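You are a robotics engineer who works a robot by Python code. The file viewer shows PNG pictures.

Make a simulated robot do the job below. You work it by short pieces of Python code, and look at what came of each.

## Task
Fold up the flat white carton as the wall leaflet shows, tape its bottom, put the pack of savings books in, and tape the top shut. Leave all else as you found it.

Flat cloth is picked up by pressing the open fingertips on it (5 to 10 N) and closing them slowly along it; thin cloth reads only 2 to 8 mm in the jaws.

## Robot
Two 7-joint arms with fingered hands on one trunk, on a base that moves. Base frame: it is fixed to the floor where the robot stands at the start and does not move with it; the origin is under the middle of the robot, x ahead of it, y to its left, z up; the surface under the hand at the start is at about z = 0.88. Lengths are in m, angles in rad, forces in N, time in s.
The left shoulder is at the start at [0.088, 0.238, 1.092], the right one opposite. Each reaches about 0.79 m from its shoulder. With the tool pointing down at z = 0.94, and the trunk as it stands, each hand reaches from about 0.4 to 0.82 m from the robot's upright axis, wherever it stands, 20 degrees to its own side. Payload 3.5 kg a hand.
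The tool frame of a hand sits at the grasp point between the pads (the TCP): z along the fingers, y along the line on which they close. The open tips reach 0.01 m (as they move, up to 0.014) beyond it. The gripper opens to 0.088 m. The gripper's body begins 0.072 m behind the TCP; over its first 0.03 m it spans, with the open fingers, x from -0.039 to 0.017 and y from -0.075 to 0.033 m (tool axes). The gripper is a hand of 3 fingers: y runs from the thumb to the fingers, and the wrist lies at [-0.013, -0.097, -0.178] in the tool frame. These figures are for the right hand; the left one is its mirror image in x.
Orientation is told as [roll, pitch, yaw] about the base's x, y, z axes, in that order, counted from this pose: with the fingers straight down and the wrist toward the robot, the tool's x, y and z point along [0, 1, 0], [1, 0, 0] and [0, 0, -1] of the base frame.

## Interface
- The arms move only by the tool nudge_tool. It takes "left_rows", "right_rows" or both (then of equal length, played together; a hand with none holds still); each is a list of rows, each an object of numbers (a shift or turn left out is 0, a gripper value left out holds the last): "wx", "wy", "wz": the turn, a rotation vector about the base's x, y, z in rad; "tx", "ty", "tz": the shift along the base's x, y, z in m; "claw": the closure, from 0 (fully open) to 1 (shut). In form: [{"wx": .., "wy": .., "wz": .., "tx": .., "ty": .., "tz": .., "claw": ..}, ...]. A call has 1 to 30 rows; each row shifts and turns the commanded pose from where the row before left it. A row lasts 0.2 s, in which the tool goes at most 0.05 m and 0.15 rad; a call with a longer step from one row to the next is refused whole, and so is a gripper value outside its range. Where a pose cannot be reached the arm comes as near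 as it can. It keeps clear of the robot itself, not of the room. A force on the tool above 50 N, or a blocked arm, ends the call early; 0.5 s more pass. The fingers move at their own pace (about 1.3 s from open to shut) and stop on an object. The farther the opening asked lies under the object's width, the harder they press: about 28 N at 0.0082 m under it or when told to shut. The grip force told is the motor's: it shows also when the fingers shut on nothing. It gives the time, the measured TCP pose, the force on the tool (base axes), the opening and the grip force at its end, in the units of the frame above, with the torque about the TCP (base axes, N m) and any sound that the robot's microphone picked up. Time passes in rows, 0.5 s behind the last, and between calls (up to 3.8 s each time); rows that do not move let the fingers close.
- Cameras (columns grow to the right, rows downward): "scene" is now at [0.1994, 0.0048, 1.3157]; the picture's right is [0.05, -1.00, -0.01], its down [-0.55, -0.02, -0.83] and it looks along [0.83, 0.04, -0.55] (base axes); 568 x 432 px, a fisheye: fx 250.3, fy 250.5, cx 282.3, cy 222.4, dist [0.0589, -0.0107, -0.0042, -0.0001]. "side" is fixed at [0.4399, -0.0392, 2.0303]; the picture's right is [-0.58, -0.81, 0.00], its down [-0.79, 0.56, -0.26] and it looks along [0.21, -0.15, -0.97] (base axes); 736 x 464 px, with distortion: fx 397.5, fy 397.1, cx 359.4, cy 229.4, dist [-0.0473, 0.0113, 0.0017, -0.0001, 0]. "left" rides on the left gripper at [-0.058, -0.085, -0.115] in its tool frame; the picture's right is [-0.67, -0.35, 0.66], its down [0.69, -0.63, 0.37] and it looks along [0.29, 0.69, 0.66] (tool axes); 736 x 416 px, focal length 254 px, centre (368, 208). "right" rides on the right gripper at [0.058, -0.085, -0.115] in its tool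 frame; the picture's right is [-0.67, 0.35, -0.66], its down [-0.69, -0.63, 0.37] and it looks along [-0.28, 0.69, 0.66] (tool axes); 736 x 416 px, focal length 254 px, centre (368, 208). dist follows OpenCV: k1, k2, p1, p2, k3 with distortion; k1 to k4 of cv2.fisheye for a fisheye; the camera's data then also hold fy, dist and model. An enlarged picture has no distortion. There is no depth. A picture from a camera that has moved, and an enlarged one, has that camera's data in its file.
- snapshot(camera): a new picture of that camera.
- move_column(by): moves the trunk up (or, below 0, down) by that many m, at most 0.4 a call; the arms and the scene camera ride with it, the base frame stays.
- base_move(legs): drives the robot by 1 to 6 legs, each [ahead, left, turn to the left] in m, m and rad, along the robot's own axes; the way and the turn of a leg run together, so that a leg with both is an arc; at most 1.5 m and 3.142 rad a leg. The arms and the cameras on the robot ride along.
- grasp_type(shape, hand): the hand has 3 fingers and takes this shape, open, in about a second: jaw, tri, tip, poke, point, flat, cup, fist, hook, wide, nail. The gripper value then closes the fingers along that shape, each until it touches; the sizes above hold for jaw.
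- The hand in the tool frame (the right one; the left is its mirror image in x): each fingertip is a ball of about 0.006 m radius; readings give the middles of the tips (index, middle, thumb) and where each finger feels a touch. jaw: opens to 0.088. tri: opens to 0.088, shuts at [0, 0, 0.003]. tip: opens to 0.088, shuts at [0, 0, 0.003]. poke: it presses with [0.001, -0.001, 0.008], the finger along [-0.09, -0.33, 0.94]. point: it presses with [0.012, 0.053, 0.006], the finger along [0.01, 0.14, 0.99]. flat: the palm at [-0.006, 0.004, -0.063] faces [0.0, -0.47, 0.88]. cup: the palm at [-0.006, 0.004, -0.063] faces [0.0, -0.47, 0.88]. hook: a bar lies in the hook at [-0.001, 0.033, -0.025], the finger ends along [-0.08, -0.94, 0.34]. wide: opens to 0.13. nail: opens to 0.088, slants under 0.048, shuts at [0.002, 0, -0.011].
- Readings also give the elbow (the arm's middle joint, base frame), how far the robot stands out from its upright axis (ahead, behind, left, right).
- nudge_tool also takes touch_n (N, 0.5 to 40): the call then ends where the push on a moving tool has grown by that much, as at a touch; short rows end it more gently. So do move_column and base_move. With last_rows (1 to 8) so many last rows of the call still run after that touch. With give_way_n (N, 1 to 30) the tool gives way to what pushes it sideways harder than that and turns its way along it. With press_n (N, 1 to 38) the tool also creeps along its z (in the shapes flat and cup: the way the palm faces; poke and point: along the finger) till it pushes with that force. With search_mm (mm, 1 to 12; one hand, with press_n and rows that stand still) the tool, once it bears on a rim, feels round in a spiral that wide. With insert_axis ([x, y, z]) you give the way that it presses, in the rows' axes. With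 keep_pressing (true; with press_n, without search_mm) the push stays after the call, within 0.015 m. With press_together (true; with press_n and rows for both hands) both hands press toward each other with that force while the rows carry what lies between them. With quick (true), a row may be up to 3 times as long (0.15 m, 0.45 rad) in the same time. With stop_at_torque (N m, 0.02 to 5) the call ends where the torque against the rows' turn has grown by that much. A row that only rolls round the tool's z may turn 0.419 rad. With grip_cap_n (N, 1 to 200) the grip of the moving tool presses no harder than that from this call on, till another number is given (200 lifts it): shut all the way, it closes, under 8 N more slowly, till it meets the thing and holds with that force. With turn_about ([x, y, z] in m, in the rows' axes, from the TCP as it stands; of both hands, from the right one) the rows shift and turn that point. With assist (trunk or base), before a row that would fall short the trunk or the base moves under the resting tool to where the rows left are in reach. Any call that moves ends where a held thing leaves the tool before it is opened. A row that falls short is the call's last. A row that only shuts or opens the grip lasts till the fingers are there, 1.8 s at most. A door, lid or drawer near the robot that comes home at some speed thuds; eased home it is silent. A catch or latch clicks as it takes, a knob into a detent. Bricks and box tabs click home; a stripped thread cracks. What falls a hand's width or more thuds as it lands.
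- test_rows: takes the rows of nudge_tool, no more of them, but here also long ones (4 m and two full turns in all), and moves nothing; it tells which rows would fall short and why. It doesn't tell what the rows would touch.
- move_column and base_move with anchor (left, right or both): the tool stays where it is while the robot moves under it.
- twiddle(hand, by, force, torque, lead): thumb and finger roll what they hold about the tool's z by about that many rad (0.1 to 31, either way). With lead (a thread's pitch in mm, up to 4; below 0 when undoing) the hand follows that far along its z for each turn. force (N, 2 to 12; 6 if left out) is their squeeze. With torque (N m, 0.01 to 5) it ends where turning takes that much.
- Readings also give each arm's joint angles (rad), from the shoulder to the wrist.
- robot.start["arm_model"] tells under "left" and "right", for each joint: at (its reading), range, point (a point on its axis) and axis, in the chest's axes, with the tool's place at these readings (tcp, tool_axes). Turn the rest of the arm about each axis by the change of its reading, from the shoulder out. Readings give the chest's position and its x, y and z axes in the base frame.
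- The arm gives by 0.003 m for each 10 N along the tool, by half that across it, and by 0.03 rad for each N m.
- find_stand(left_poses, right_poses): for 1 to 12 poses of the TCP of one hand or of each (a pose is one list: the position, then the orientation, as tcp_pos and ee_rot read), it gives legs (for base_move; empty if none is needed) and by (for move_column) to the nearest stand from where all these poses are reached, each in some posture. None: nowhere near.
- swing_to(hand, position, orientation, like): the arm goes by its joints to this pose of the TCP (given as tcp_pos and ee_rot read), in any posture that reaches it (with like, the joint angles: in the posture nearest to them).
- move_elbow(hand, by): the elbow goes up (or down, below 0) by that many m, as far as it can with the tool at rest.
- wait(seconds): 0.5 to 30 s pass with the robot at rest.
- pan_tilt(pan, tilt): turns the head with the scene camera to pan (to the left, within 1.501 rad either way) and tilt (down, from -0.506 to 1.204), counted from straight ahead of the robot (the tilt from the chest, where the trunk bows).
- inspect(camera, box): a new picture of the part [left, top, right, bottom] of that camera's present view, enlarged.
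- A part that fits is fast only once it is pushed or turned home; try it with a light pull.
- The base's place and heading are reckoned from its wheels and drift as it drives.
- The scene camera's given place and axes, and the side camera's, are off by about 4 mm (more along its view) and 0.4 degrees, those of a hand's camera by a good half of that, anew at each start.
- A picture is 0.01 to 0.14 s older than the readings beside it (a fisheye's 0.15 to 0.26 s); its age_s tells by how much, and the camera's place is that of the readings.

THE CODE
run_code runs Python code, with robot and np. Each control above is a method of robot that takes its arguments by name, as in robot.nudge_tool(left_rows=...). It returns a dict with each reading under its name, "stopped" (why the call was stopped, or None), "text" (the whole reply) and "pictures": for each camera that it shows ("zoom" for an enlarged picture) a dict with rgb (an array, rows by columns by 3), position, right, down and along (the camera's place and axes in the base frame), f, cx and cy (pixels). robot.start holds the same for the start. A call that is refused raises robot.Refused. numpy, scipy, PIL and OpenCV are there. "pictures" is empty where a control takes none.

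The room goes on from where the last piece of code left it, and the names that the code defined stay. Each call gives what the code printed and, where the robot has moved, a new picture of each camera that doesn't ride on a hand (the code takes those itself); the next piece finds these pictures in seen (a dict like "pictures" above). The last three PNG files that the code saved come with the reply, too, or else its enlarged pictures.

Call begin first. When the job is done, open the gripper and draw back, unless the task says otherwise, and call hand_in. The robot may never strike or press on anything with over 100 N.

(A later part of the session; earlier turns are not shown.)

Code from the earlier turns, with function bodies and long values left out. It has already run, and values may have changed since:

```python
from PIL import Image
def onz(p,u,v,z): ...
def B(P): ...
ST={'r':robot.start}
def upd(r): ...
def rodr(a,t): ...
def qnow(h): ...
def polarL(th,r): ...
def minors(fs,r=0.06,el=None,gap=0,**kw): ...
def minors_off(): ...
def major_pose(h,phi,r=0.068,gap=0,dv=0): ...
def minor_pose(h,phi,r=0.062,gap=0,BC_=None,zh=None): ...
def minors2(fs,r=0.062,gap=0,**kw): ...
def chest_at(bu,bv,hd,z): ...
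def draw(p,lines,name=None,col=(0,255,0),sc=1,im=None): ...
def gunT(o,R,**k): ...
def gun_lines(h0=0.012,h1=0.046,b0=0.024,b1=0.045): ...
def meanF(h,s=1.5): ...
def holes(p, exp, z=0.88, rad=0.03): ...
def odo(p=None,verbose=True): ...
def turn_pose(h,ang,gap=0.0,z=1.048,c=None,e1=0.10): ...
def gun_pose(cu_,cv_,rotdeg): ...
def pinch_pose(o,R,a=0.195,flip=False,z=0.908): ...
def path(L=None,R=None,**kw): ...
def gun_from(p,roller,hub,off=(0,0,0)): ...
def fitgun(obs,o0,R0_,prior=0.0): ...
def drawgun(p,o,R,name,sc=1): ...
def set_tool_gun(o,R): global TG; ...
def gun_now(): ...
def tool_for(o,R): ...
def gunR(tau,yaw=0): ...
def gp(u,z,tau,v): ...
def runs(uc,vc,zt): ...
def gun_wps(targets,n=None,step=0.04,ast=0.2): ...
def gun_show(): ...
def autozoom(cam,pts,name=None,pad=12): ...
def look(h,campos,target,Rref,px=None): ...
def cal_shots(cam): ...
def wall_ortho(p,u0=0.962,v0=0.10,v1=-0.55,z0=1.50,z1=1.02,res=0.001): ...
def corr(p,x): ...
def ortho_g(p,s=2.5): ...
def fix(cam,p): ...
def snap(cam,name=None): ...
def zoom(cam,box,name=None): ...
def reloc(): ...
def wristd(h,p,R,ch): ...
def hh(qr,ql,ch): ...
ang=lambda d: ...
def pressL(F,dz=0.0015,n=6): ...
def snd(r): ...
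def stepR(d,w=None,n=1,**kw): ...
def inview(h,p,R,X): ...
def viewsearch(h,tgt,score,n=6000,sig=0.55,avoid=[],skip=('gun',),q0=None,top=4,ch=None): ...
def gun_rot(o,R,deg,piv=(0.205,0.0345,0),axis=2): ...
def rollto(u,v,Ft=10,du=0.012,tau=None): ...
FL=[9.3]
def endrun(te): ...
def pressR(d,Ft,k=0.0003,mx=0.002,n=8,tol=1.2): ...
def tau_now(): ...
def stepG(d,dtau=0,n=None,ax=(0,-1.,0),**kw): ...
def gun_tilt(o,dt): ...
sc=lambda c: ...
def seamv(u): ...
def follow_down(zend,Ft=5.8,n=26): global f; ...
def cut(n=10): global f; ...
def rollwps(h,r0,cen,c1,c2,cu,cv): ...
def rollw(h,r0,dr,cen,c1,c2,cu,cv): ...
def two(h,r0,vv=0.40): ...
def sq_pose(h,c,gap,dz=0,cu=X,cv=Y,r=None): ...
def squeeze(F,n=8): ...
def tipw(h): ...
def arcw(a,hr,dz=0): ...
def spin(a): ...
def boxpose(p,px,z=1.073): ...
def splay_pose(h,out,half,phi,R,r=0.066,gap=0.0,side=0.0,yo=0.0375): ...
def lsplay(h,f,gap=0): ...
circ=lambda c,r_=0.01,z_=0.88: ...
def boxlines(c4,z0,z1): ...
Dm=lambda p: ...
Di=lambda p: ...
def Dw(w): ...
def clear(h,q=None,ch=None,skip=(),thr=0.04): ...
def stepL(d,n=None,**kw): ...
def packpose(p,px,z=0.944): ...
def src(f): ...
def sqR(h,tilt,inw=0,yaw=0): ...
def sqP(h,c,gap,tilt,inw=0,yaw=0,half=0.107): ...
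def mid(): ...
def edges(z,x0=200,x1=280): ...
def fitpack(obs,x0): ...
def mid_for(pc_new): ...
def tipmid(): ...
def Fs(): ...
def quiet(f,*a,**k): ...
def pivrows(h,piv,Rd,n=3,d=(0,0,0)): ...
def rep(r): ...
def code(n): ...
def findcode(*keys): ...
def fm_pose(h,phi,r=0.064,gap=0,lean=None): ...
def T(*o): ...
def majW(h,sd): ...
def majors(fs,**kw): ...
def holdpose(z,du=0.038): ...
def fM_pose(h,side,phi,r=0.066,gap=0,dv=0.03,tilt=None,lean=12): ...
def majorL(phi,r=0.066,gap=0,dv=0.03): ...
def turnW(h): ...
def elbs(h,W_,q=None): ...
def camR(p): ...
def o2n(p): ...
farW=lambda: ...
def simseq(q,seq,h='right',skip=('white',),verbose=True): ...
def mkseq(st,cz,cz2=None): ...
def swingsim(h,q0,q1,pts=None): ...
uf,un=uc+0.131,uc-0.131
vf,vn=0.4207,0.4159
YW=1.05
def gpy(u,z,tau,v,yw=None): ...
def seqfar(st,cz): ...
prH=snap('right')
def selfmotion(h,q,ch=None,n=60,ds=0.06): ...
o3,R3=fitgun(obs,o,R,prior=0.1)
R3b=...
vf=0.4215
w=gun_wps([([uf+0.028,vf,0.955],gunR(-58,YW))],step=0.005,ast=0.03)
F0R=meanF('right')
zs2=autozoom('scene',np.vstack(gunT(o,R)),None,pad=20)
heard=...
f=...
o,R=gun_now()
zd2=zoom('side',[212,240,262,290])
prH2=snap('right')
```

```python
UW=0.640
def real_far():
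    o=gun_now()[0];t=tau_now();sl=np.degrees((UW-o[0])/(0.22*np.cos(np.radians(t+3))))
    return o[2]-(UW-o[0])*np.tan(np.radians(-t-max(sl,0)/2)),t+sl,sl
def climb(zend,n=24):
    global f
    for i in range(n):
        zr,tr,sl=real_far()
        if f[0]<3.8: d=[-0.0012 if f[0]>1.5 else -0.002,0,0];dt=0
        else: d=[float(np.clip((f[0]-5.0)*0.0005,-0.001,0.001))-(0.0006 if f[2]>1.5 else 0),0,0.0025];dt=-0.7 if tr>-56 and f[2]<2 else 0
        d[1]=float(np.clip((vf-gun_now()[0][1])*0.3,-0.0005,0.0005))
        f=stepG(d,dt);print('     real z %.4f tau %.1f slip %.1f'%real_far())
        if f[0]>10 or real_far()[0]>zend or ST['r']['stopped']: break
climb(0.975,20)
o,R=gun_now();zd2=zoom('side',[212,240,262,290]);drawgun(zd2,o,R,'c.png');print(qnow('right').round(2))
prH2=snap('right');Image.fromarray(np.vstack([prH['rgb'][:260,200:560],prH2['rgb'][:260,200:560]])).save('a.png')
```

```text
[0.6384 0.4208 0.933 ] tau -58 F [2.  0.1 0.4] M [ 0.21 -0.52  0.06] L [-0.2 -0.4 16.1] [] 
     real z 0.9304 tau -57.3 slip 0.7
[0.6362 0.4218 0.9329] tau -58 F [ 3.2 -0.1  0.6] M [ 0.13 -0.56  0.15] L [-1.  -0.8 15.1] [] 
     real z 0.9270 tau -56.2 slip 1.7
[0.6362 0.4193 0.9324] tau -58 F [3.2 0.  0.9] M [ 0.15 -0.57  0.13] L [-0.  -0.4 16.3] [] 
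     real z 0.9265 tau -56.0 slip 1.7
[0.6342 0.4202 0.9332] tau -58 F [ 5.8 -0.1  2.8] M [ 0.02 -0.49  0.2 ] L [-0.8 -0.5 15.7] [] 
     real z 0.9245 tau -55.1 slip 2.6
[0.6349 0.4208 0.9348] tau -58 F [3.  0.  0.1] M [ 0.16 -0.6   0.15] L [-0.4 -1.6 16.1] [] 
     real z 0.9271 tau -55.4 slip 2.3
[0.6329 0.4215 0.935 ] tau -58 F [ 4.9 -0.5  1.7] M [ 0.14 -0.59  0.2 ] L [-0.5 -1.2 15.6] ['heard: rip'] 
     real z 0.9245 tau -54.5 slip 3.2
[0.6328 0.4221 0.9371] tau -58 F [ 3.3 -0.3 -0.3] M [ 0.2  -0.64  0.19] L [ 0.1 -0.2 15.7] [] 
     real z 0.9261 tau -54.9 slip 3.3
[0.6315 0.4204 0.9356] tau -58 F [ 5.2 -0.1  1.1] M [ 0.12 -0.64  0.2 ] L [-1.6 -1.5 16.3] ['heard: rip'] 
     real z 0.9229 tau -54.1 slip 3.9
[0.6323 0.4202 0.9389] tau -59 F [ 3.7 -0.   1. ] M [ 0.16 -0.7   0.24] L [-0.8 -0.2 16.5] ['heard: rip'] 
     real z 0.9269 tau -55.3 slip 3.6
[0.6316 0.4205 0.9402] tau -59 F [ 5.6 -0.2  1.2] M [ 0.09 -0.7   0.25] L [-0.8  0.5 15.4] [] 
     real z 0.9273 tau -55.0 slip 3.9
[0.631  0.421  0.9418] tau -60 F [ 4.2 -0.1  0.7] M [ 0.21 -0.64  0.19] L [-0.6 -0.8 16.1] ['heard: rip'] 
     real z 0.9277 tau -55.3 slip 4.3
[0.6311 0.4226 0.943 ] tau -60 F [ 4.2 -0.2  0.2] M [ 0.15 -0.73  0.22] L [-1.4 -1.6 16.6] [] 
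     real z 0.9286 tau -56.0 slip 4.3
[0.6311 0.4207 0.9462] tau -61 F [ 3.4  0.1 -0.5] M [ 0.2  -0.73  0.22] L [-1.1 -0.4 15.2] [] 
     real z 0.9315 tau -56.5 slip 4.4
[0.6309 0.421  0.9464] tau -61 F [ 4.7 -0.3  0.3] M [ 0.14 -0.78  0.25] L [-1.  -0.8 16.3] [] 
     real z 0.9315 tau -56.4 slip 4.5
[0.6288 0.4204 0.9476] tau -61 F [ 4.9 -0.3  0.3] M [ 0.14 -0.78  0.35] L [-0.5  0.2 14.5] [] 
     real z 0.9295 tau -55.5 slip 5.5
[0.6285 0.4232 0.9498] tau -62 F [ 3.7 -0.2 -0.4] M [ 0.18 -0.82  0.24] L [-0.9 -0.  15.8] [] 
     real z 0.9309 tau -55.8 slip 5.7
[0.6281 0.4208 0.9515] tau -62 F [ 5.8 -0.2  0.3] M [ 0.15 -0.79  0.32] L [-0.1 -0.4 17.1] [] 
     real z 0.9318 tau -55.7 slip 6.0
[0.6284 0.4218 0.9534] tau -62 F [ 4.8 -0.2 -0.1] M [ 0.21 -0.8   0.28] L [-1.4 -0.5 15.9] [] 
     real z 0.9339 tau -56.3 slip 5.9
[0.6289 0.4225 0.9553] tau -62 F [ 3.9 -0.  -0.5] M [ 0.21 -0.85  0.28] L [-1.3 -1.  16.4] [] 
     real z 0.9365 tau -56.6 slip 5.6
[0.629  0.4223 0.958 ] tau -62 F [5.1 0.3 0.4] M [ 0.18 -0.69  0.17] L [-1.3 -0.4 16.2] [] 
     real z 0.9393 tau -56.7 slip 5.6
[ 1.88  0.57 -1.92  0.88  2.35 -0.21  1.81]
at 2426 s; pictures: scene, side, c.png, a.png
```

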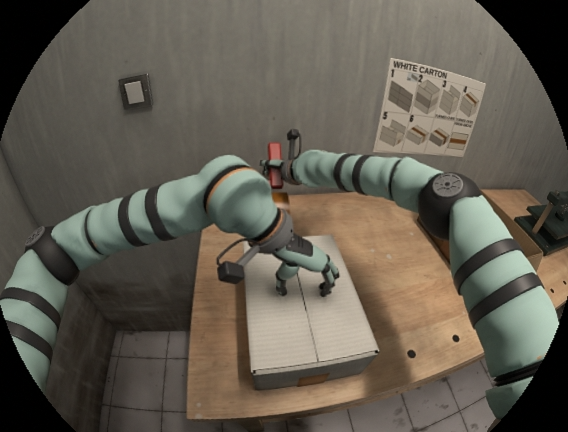

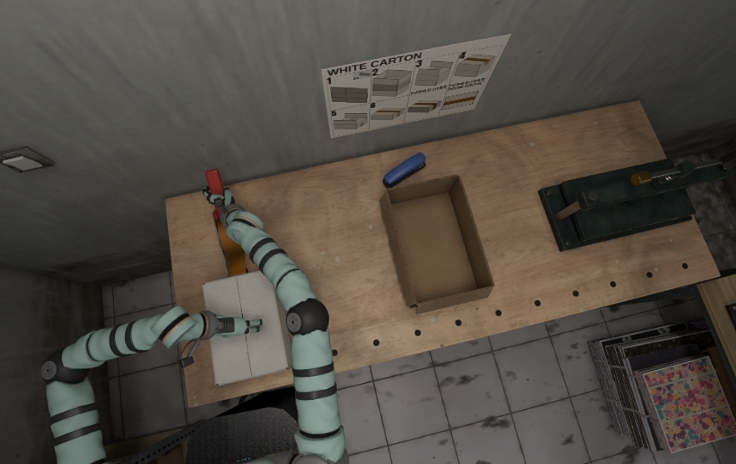

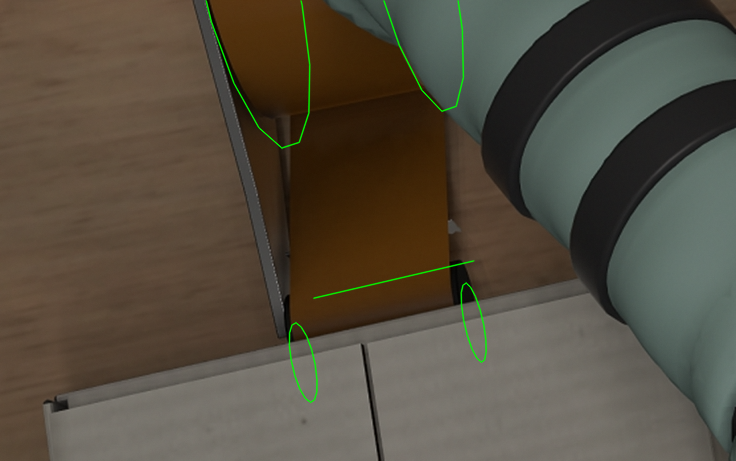

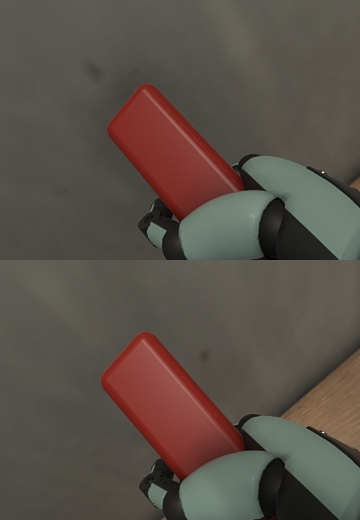

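```python
def climb(zend,n=24,Ft=5.4):
    global f
    for i in range(n):
        zr,tr,sl=real_far()
        if f[0]<Ft-1.2 and f[2]<1.2: d=[-0.001,0,0];dt=0
        else: d=[float(np.clip((f[0]-Ft)*0.0005,-0.001,0.001)),0,0.003];dt=-0.7 if tr>-56 and f[2]<1.2 else 0
        d[1]=float(np.clip((vf-gun_now()[0][1])*0.3,-0.0005,0.0005))
        f=stepG(d,dt);print('     real z %.4f tau %.1f slip %.1f'%real_far())
        if f[0]>10 or real_far()[0]>zend or ST['r']['stopped'] or f[2]>2: break
climb(0.972,22)
o,R=gun_now();zd2=zoom('side',[212,240,262,290]);drawgun(zd2,o,R,'c.png');print(qnow('right').round(2))
pl=snap('left','a.png')
```

```text
[0.6287 0.4218 0.9604] tau -62 F [ 3.6  0.1 -0.3] M [ 0.24 -0.79  0.13] L [-1.2 -0.  15.6] [] 
     real z 0.9412 tau -56.6 slip 5.8
[0.6272 0.4209 0.9608] tau -62 F [ 6.  -0.   0.7] M [ 0.19 -0.79  0.29] L [-1.9 -0.6 16.7] ['heard: snap, rip, snap, rip'] 
     real z 0.9394 tau -55.8 slip 6.5
[0.626  0.4215 0.9631] tau -63 F [ 4.5  0.1 -0.5] M [ 0.16 -0.82  0.24] L [-1.  -0.3 15.8] ['heard: snap, rip'] 
     real z 0.9395 tau -55.7 slip 7.3
[0.6254 0.4211 0.9662] tau -64 F [5.5 0.2 0.4] M [ 0.12 -0.76  0.34] L [-1.9 -0.4 16.7] [] 
     real z 0.9412 tau -55.9 slip 7.8
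[0.6274 0.4226 0.97  ] tau -64 F [ 4.4  0.2 -0. ] M [ 0.18 -0.75  0.23] L [-1.6 -0.6 16.2] [] 
     real z 0.9473 tau -57.5 slip 6.8
[0.6264 0.4208 0.9727] tau -64 F [ 4.3 -0.3 -0.3] M [ 0.21 -0.81  0.25] L [-0.3  0.7 16.2] [] 
     real z 0.9485 tau -56.9 slip 7.4
[0.625  0.4225 0.9747] tau -64 F [ 5.1 -0.5 -0.3] M [ 0.2  -0.8   0.27] L [-1.3 -0.7 16.3] [] 
     real z 0.9485 tau -56.1 slip 8.1
[0.6251 0.4204 0.9791] tau -64 F [ 4.2 -0.3 -0.6] M [ 0.23 -0.86  0.26] L [-0.8  0.4 16. ] [] 
     real z 0.9529 tau -56.2 slip 8.1
[0.6243 0.4229 0.9821] tau -64 F [ 5.2  0.2 -0.1] M [ 0.21 -0.85  0.28] L [-0.3  0.1 16.9] [] 
     real z 0.9547 tau -55.8 slip 8.5
[0.6251 0.4221 0.9848] tau -65 F [ 5.2 -0.1 -0.3] M [ 0.2  -0.8   0.24] L [-1.3 -0.6 17.5] ['heard: rip'] 
     real z 0.9582 tau -56.8 slip 8.2
[0.6236 0.4226 0.988 ] tau -65 F [ 4.3  0.3 -0.3] M [ 0.2  -0.78  0.22] L [-1.5 -1.4 16.3] [] 
     real z 0.9591 tau -55.9 slip 9.1
[0.6251 0.4192 0.9899] tau -66 F [5.9 0.  0.4] M [ 0.16 -0.83  0.26] L [-1.8 -0.9 16.3] [] 
     real z 0.9626 tau -57.2 slip 8.4
[0.6244 0.4205 0.9933] tau -66 F [ 4.2  0.2 -0.6] M [ 0.16 -0.76  0.29] L [-0.7 -0.3 15.3] [] 
     real z 0.9648 tau -56.8 slip 8.9
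[0.625  0.4203 0.9937] tau -66 F [ 6.5 -0.   0.6] M [ 0.09 -0.8   0.39] L [-0.7  0.3 16.4] [] 
     real z 0.9660 tau -57.2 slip 8.6
[0.6237 0.4206 0.9958] tau -66 F [ 4.   0.  -0.6] M [ 0.16 -0.79  0.24] L [-0.7 -0.8 15.6] [] 
     real z 0.9661 tau -56.6 slip 9.3
[0.6232 0.4218 0.9968] tau -66 F [ 6.1 -0.3  0.4] M [ 0.12 -0.79  0.41] L [-2.5 -0.3 16.5] [] 
     real z 0.9665 tau -56.3 slip 9.6
[0.6227 0.4216 0.9998] tau -66 F [ 4.4 -0.2 -0.5] M [ 0.18 -0.78  0.25] L [-1.   0.3 16.9] [] 
     real z 0.9687 tau -56.0 slip 9.9
[0.6224 0.4215 1.0037] tau -67 F [ 4.4  0.2 -0.3] M [ 0.19 -0.86  0.28] L [-2.2 -0.2 15.7] [] 
     real z 0.9714 tau -56.2 slip 10.3
[0.6223 0.4227 1.0047] tau -66 F [ 4.2 -0.1 -0.4] M [ 0.16 -0.88  0.29] L [-0.9  0.8 14.9] [] 
     real z 0.9725 tau -56.1 slip 10.3
[ 1.93  0.58 -1.87  0.86  2.4  -0.38  1.87]
at 2446 s; pictures: scene, side, c.png, a.png
```

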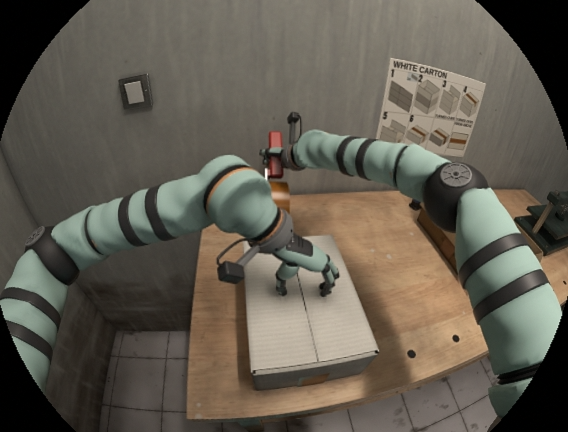

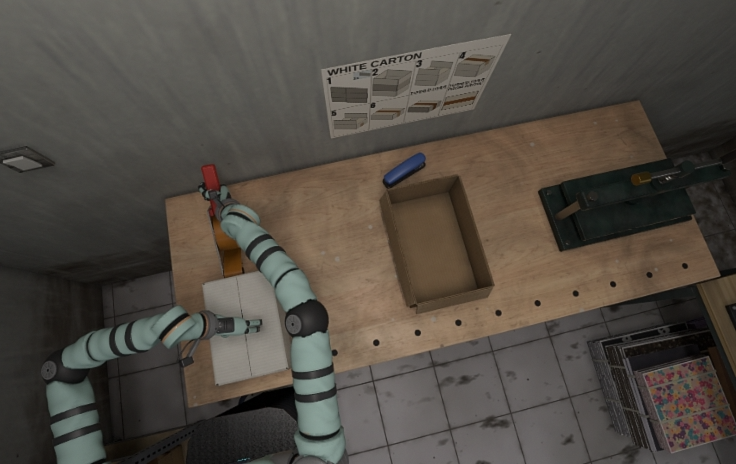

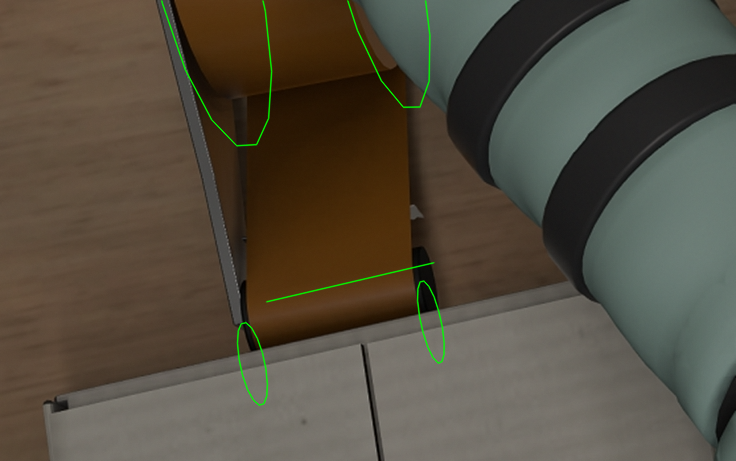

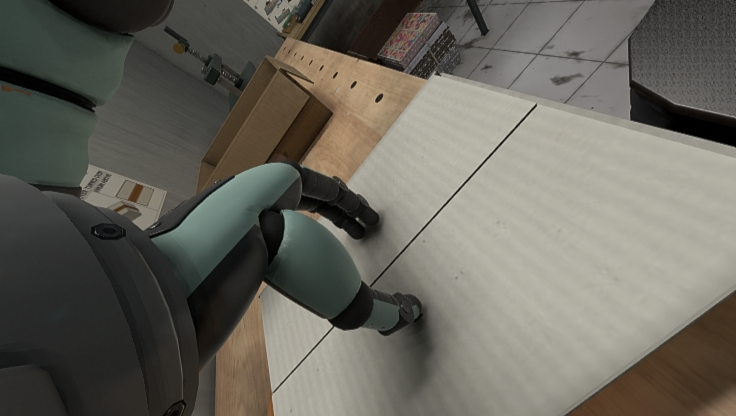

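```python
vf=0.417
for i in range(12):
    if f[0]<4.2 and f[2]<0.8 and real_far()[0]<0.983: d=[-0.001,0,0]
    else: d=[float(np.clip((f[0]-5.4)*0.0005,-0.001,0.001)),0,0.0025]
    d[1]=float(np.clip((vf-gun_now()[0][1])*0.3,-0.0007,0.0007))
    f=stepG(d);print('     real z %.4f tau %.1f slip %.1f'%real_far())
    if f[2]>1.8 or (f[0]<2.5 and real_far()[0]>0.98): break
o,R=gun_now();o2,R2=gun_rot(o,R,-9)
zd2=zoom('side',[212,240,262,290]);drawgun(zd2,o2,R2,'c.png');print(o2)
zl=zoom('left',[215,350,315,416]);drawgun(zl,o2,R2,'a.png')
pts=np.vstack(gunT(o2,R2));zs2=autozoom('scene',pts,None,pad=20);zd=autozoom('side',pts,None,pad=14)
Image.fromarray(np.hstack([drawgun(zs2,o2,R2,None)[:461],drawgun(zd,o2,R2,None)[:461]])).save('b.png')
```

```text
[0.6217 0.4219 1.0086] tau -66 F [5.1 0.3 0.5] M [ 0.21 -0.83  0.21] L [-0.5 -0.2 17.2] [] 
     real z 0.9755 tau -55.8 slip 10.6
[0.6213 0.4208 1.0095] tau -66 F [ 4.4  0.2 -0.5] M [ 0.22 -0.84  0.17] L [-2.  -0.1 16.3] [] 
     real z 0.9758 tau -55.6 slip 10.9
[0.6218 0.4198 1.013 ] tau -66 F [ 5.1  0.2 -0.1] M [ 0.19 -0.81  0.22] L [-0.3 -0.3 16.5] ['heard: rip'] 
     real z 0.9800 tau -55.8 slip 10.6
[0.6221 0.4186 1.0155] tau -67 F [ 4.   0.2 -0.5] M [ 0.22 -0.81  0.21] L [-0.7  0.2 16. ] [] 
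     real z 0.9828 tau -56.0 slip 10.5
[0.6202 0.4179 1.0177] tau -67 F [5.8 0.1 0.7] M [ 0.17 -0.82  0.24] L [-1.4 -0.3 16.3] [] 
     real z 0.9823 tau -55.0 slip 11.6
[0.6213 0.4184 1.0184] tau -66 F [ 3.8  0.  -0.5] M [ 0.22 -0.81  0.18] L [-0.2 -1.2 15.7] [] 
     real z 0.9847 tau -55.6 slip 10.9
[0.6197 0.4195 1.0211] tau -66 F [ 4.6  0.2 -0.2] M [ 0.17 -0.83  0.23] L [-0.5 -0.1 15.9] [] 
     real z 0.9852 tau -54.6 slip 11.8
[0.6176 0.418  1.0227] tau -66 F [ 4.5  0.4 -0.1] M [ 0.18 -0.85  0.21] L [-2.3 -0.3 16.2] [] 
     real z 0.9839 tau -53.4 slip 13.1
[0.6175 0.4154 1.0254] tau -66 F [ 3.9  0.2 -0.4] M [ 0.21 -0.83  0.23] L [-1.4  0.5 16.3] [] 
     real z 0.9867 tau -53.4 slip 13.1
[0.6173 0.4172 1.0292] tau -66 F [ 4.5  0.1 -0.8] M [ 0.23 -0.87  0.2 ] L [-0.6 -0.9 15.2] [] 
     real z 0.9902 tau -53.2 slip 13.2
[0.6183 0.4169 1.0314] tau -66 F [ 4.4 -0.1 -0.6] M [ 0.23 -0.89  0.29] L [-0.8  0.3 16. ] [] 
     real z 0.9937 tau -53.7 slip 12.6
[0.6164 0.4164 1.0337] tau -66 F [ 4.6  0.2 -0.3] M [ 0.16 -0.82  0.18] L [-0.8 -0.1 16.1] [] 
     real z 0.9936 tau -52.6 slip 13.7
[0.6268 0.4169 1.0027]
at 2459 s; pictures: scene, side, c.png, a.png, b.png
```

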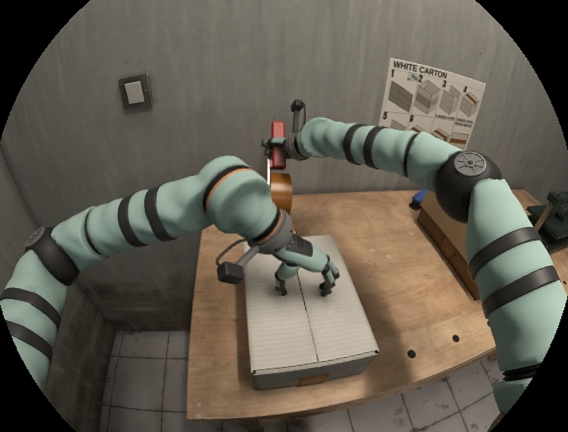

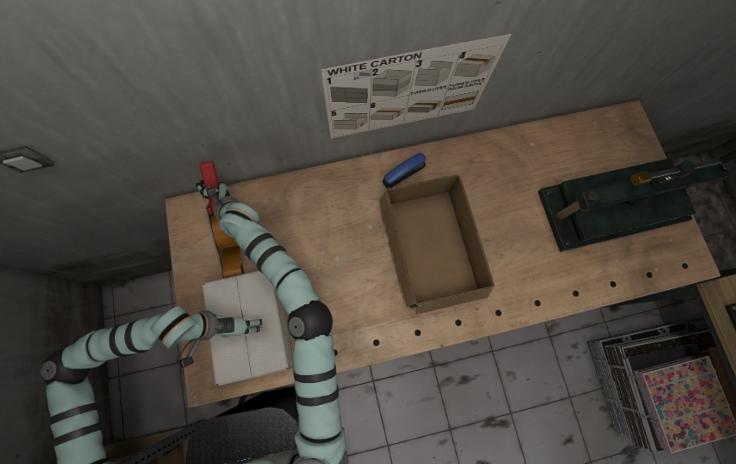

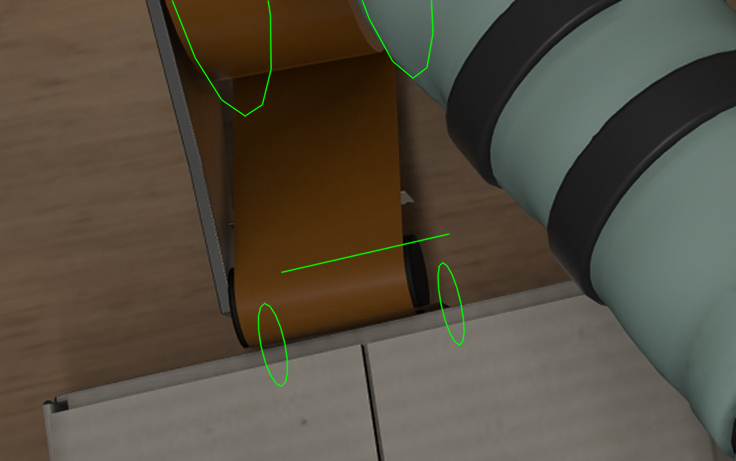

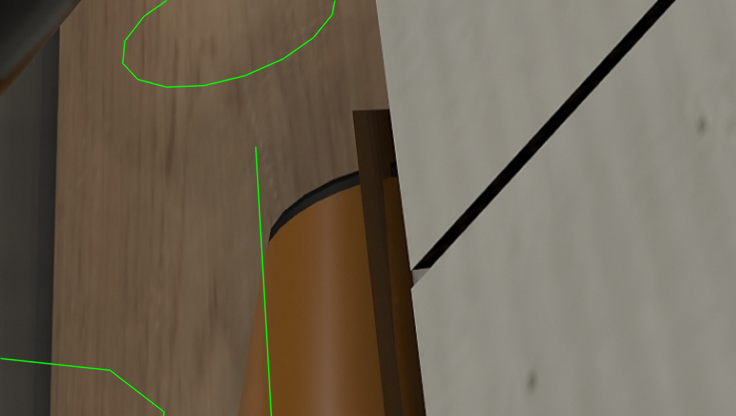

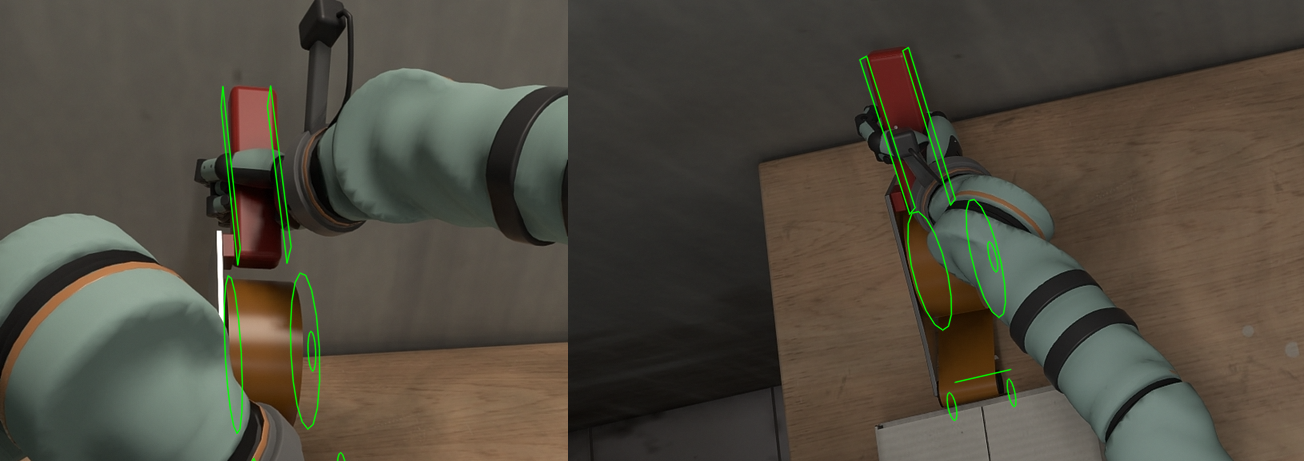

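```python
obs=[(zd2,'roller_top',(416,274),2),(zd2,'roller_bot',(242,307),2),(zl,'roller_top',(358,212),1),(zs2,'hend',(254,90)),(zd,'hend',(317,54)),(zs2,'plate_lead',(219,232)),(zd,'plate_lead',(318,192))]
o3,R3=fitgun(obs,o2,R2,prior=0.05);print(o3,o2);print(R3.round(3),np.degrees(np.arctan2(-R3[0,0],R3[2,0])))
drawgun(zd2,o3,R3,'c.png');drawgun(zl,o3,R3,'a.png')
Image.fromarray(np.hstack([drawgun(zs2,o3,R3,None)[:461],drawgun(zd,o3,R3,None)[:461]])).save('b.png')
print('tape corner',B(onz(zl,353,111,0.987)),B(onz(zl,353,111,0.984)))
```

```text
resid mm [2.2 1.3 1.7 1.5 3.9 3.7 1.8]
[0.6436 0.4318 0.9771] [0.6268 0.4169 1.0027]
[[ 0.772  0.633  0.047]
 [-0.047 -0.017  0.999]
 [ 0.633 -0.774  0.017]] -50.640279420221106
tape corner [0.6282 0.4019 0.987 ] [0.6329 0.3993 0.984 ]
at 2459 s; pictures: c.png, a.png, b.png
```

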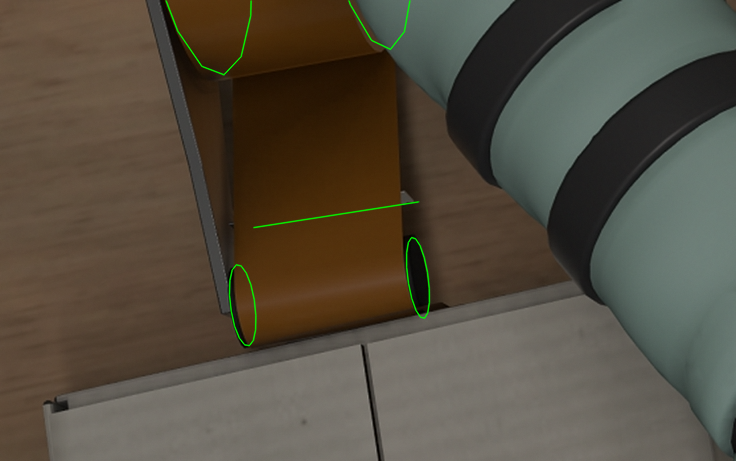

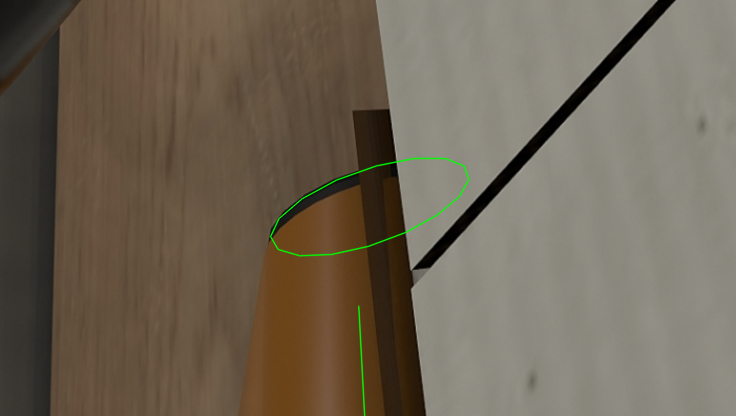

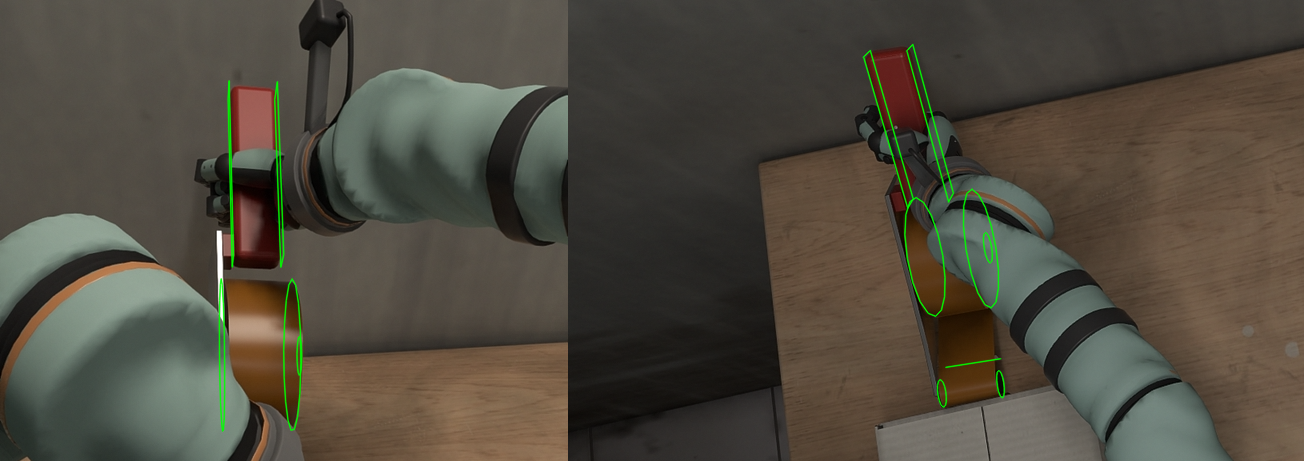

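```python
set_tool_gun(o3-[0.003,0,0],R3);vf=0.4215
for i in range(10):
    d=[float(np.clip((f[0]-4.6)*0.0004,-0.0006,0.001)) if f[2]<1 else 0,float(np.clip((vf-gun_now()[0][1])*0.4,-0.002,0.002)),0.003]
    f=stepG(d)
    if f[0]<1.5 or gun_now()[0][2]>1.002: break
o=gun_now()[0];f=stepG([0,vf-o[1],max(0.0,1.006-o[2])])
for i in range(4):
    f=stepG([0,0,0],10)
    if np.linalg.norm(f)>3: f=stepG([0,0,0.003])
print(qnow('right').round(2));gun_show()
o,R=gun_now();o2,R2=o,R
zl=zoom('left',[150,300,350,416]);drawgun(zl,o2,R2,'a.png')
pts=np.vstack(gunT(o2,R2));zs2=autozoom('scene',pts,None,pad=20);zd=autozoom('side',pts,None,pad=14)
drawgun(zs2,o2,R2,'b.png');drawgun(zd,o2,R2,'c.png')
```

```text
gun in tool [-0.2071 -0.0707 -0.0888] 
 [[ 0.979 -0.204 -0.024]
 [ 0.179  0.904 -0.389]
 [ 0.101  0.376  0.921]]
[0.6398 0.4297 0.9796] tau -51 F [ 4.8 -0.   0.1] M [ 0.17 -0.82  0.25] L [-0.5 -0.5 16.3] [] 
[0.6382 0.4294 0.9849] tau -52 F [0.1 0.1 0.3] M [ 0.18 -0.37 -0.01] L [-0.5 -0.1 17.5] [] 
[0.6381 0.4219 1.0066] tau -52 F [0.2 0.1 0. ] M [ 0.17 -0.38  0.  ] L [ 0.4  0.4 15.6] [] 
[0.638  0.4213 1.0059] tau -42 F [-0.1 -0.1  0.1] M [ 0.16 -0.33 -0.04] L [ 0.1 -1.  16.2] [] 
[0.6375 0.4209 1.0047] tau -31 F [0.1 0.  0.2] M [ 0.2  -0.28  0.  ] L [ 0.9  0.1 15.8] [] 
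[0.6377 0.4224 1.0054] tau -22 F [-0.2 -0.2 -0. ] M [ 0.2  -0.21  0.  ] L [-0.5  0.3 15.8] [] 
[0.6381 0.4211 1.0056] tau -12 F [0.2 0.  0.1] M [ 0.18 -0.11  0.01] L [-0.4 -0.2 15.3] [] 
[ 2.57  0.78 -2.5   1.73  2.54  0.81  1.26]
gun roller [0.6381 0.4211 1.0056] tau -11.7 c [0.034 0.999 0.04 ]
at 2472 s; pictures: scene, side, a.png, b.png, c.png
```

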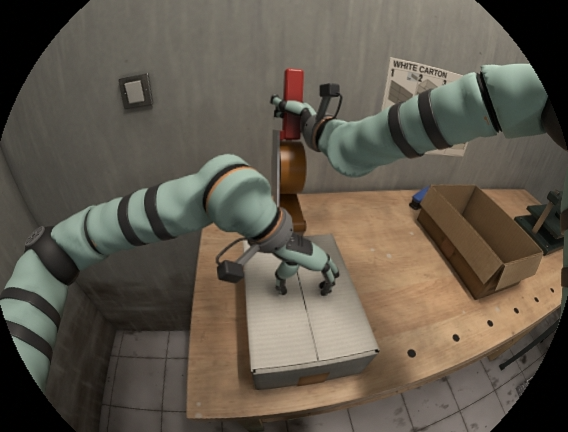

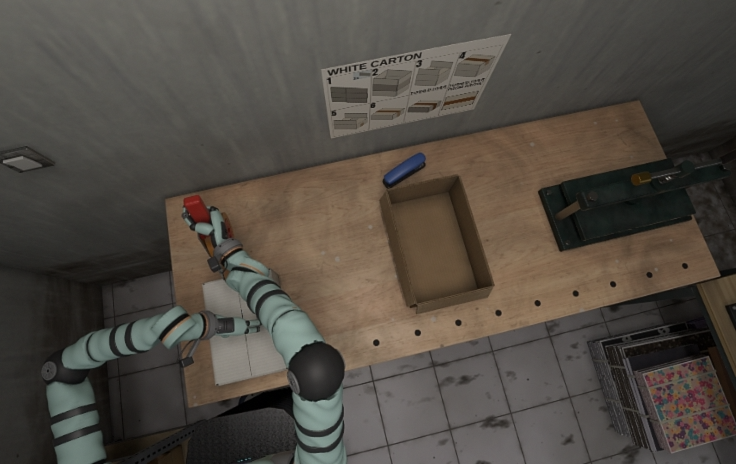

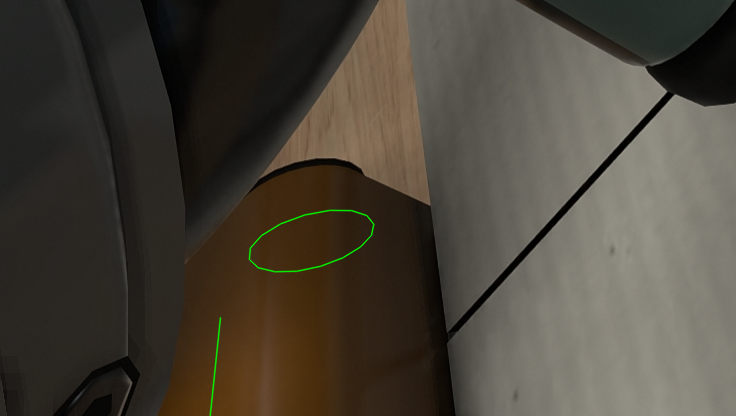

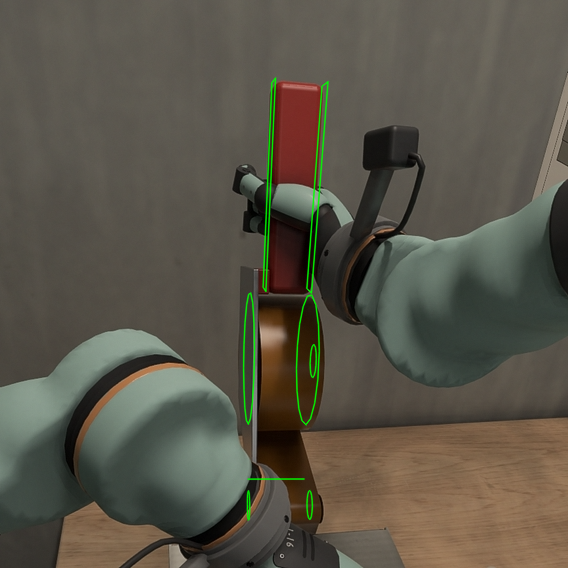

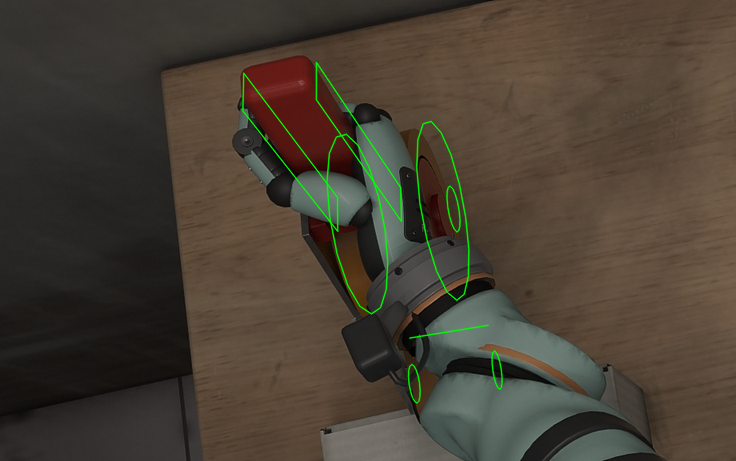

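```python
obs=[(zl,'roller_top',(305,190),2),(zs2,'roller_top',(318,508),2),(zs2,'hend',(300,86)),(zd,'hend',(278,76)),(zs2,'plate_lead',(255,268)),(zs2,'plate_trail',(241,267)),(zd,'plate_lead',(305,234)),(zd,'hub',(450,215),0.5)]
o3,R3=fitgun(obs,o2,R2,prior=0.05);print(o3,o2);print(R3.round(3),np.degrees(np.arctan2(-R3[0,0],R3[2,0])))
set_tool_gun(o3,R3)
r=upd(robot.move_elbow(hand='right',by=-0.08));print(qnow('right').round(2),B(r['right_elbow']),snd(r));gun_show()
w=gun_wps([([uf+0.004,vf,1.006],gunR(-8,YW))],step=0.003,ast=0.02)
r=path(R=w,touch_n=3,quiet=True);gun_show();print(snd(r),qnow('right').round(2))
o,R=gun_now()
zl=zoom('left',[150,300,350,416]);drawgun(zl,o,R,'a.png')
pts=np.vstack(gunT(o,R));zs2=autozoom('scene',pts,None,pad=20);drawgun(zs2,o,R,'b.png')
```

```text
resid mm [3.  0.7 2.4 1.3 0.9 2.7 1.3 0.4]
[0.6248 0.416  1.0115] [0.6381 0.4211 1.0056]
[[ 0.273  0.96  -0.067]
 [-0.041  0.081  0.996]
 [ 0.961 -0.269  0.062]] -15.87649095274891
gun in tool [-0.2009 -0.0809 -0.0987] 
 [[ 0.961 -0.276 -0.001]
 [ 0.241  0.844 -0.479]
 [ 0.133  0.46   0.878]]
[ 2.18  1.03 -1.89  1.74  2.85  0.66  0.55] [0.3904 0.1316 1.2755] []
gun roller [0.6259 0.4158 1.0132] tau -15.8 c [-0.065  0.996  0.058]
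gun roller [0.628  0.423  1.0044] tau -7.6 c [-0.023  1.     0.   ]
[] [ 2.2   1.02 -1.9   1.85  2.72  0.91  0.42]
at 2475 s; pictures: scene, side, a.png, b.png
```

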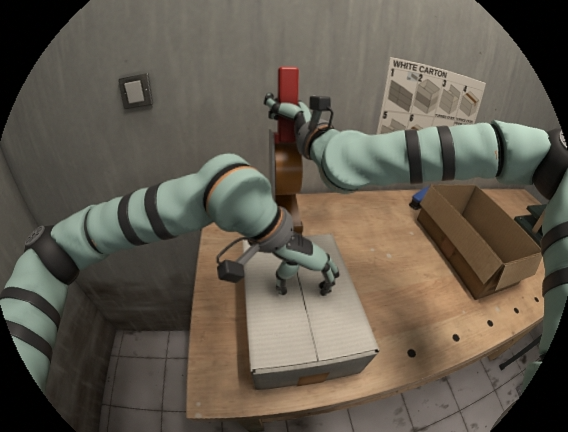

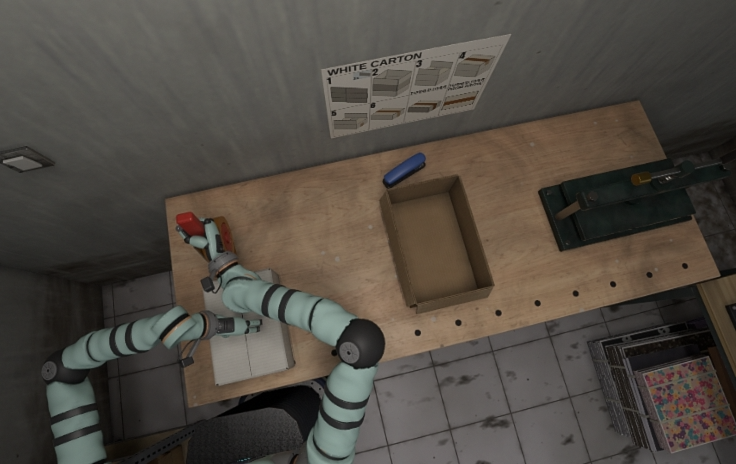

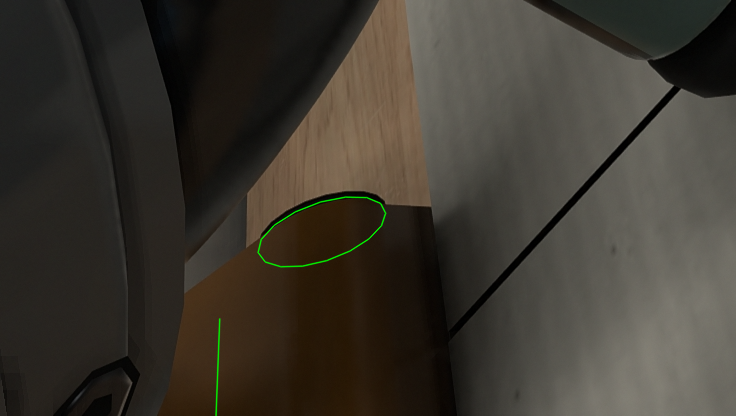

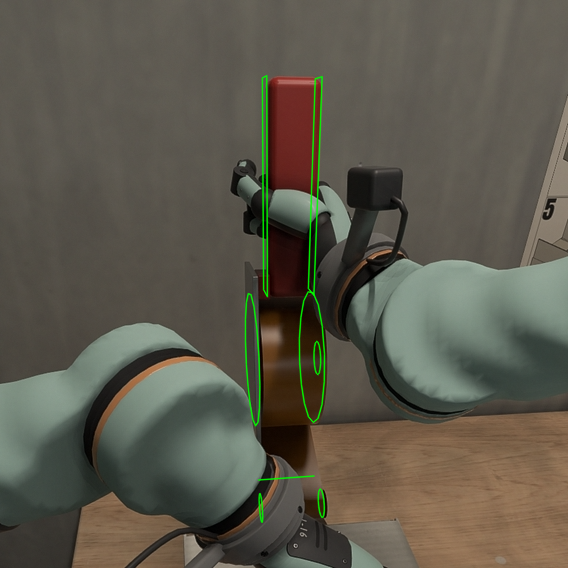

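```python
f=stepG([-0.003,-0.001,0],12)
F0R=meanF('right');print(F0R)
for i in range(12):
    f=stepG([0,0,-0.002 if f[2]<1.0 else -0.001])
    if f[2]>8 or abs(f[0])>4: break
def seamv(u): return vn+(vf-vn)*(u-un)/(uf-un)
FL[0]=f[2]
rollto(0.60,seamv(0.60),Ft=9.5,du=0.005)
rollto(0.565,seamv(0.565),Ft=9.5,du=0.01);print(qnow('right').round(2))
o,R=gun_now()
zl=zoom('left',[150,250,450,416]);drawgun(zl,o,R,'a.png')
pts=np.vstack(gunT(o,R));zs2=autozoom('scene',pts,None,pad=20);drawgun(zs2,o,R,'b.png')
zd2=zoom('side',[190,235,290,335]);drawgun(zd2,o,R,'c.png')
```

```text
[0.6254 0.4206 1.003 ] tau 4 F [-0.1 -0.1 -0.3] M [0.16 0.02 0.01] L [ 0.6  1.4 14.8] [] 
[ 0.105  -0.0973 -4.06  ]
[0.6249 0.4217 1.0026] tau 4 F [ 0.1 -0.1  0. ] M [ 0.17  0.01 -0.03] L [-0.6  0.3 15.4] [] 
[0.6252 0.42   1.0016] tau 4 F [-0.   0.3 -0.2] M [0.17 0.05 0.  ] L [ 0.   0.7 16.6] [] 
[0.6271 0.4217 0.9989] tau 4 F [-0.2 -0.2  0. ] M [0.16 0.02 0.02] L [ 0.1  1.  15.6] [] 
[0.627  0.4202 0.997 ] tau 4 F [-0.5 -0.2 -0.2] M [ 0.18  0.01 -0.01] L [ 0.  -0.3 16.1] [] 
[0.628  0.421  0.9942] tau 4 F [0.  0.4 0.8] M [0.09 0.02 0.02] L [ 0.7 -0.1 15. ] [] 
[0.6275 0.42   0.994 ] tau 4 F [ 0.6 -0.   6.6] M [-0.    0.16  0.02] L [ 0.4  0.3 15.2] ['heard: rip'] 
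[0.6249 0.419  0.9948] tau 4 F [ 1.1  0.4 10.1] M [-0.12  0.2   0.01] L [ 1.4 -0.5 13.4] [] 
[0.6202 0.4188 0.9949] F [ 0.83 -0.09 10.91] M [-0.26  0.14  0.04] L [ 1.3  0.4 14.8] [] 
[0.6153 0.421  0.9953] F [ 0.83 -0.05  8.5 ] M [-0.17  0.17  0.08] L [ 1.4  0.3 14.3] [] 
[0.6103 0.4196 0.9935] F [ 0.67 -0.23  7.53] M [-0.11  0.12  0.02] L [ 0.9 -0.3 15. ] [] 
[0.6051 0.4221 0.9943] F [ 0.98  0.01 10.27] M [-0.24  0.18  0.07] L [ 0.8  0.1 13.9] ['heard: rip'] 
[0.6002 0.4202 0.9948] F [ 1.19  0.34 11.39] M [-0.27  0.17  0.06] L [ 1.7 -0.2 15.2] [] 
[0.5886 0.421  0.9946] F [0.29 0.15 8.63] M [-0.13  0.22  0.01] L [ 0.9  0.  14.7] [] 
[0.5801 0.4203 0.9954] F [0.68 0.16 9.01] M [-0.2   0.19  0.04] L [ 1.2  0.4 15.5] ['heard: rip'] 
[0.5701 0.419  0.9946] F [ 0.87  0.14 11.38] M [-0.16  0.17 -0.01] L [ 1.3 -0.7 14.7] [] 
[0.5641 0.4207 0.9947] F [ 1.11 -0.15  9.43] M [-0.22  0.15  0.04] L [ 1.3  1.  14.7] [] 
[ 2.19  1.11 -1.91  2.25  2.41  1.4   0.16]
at 2500 s; pictures: scene, side, a.png, b.png, c.png
```

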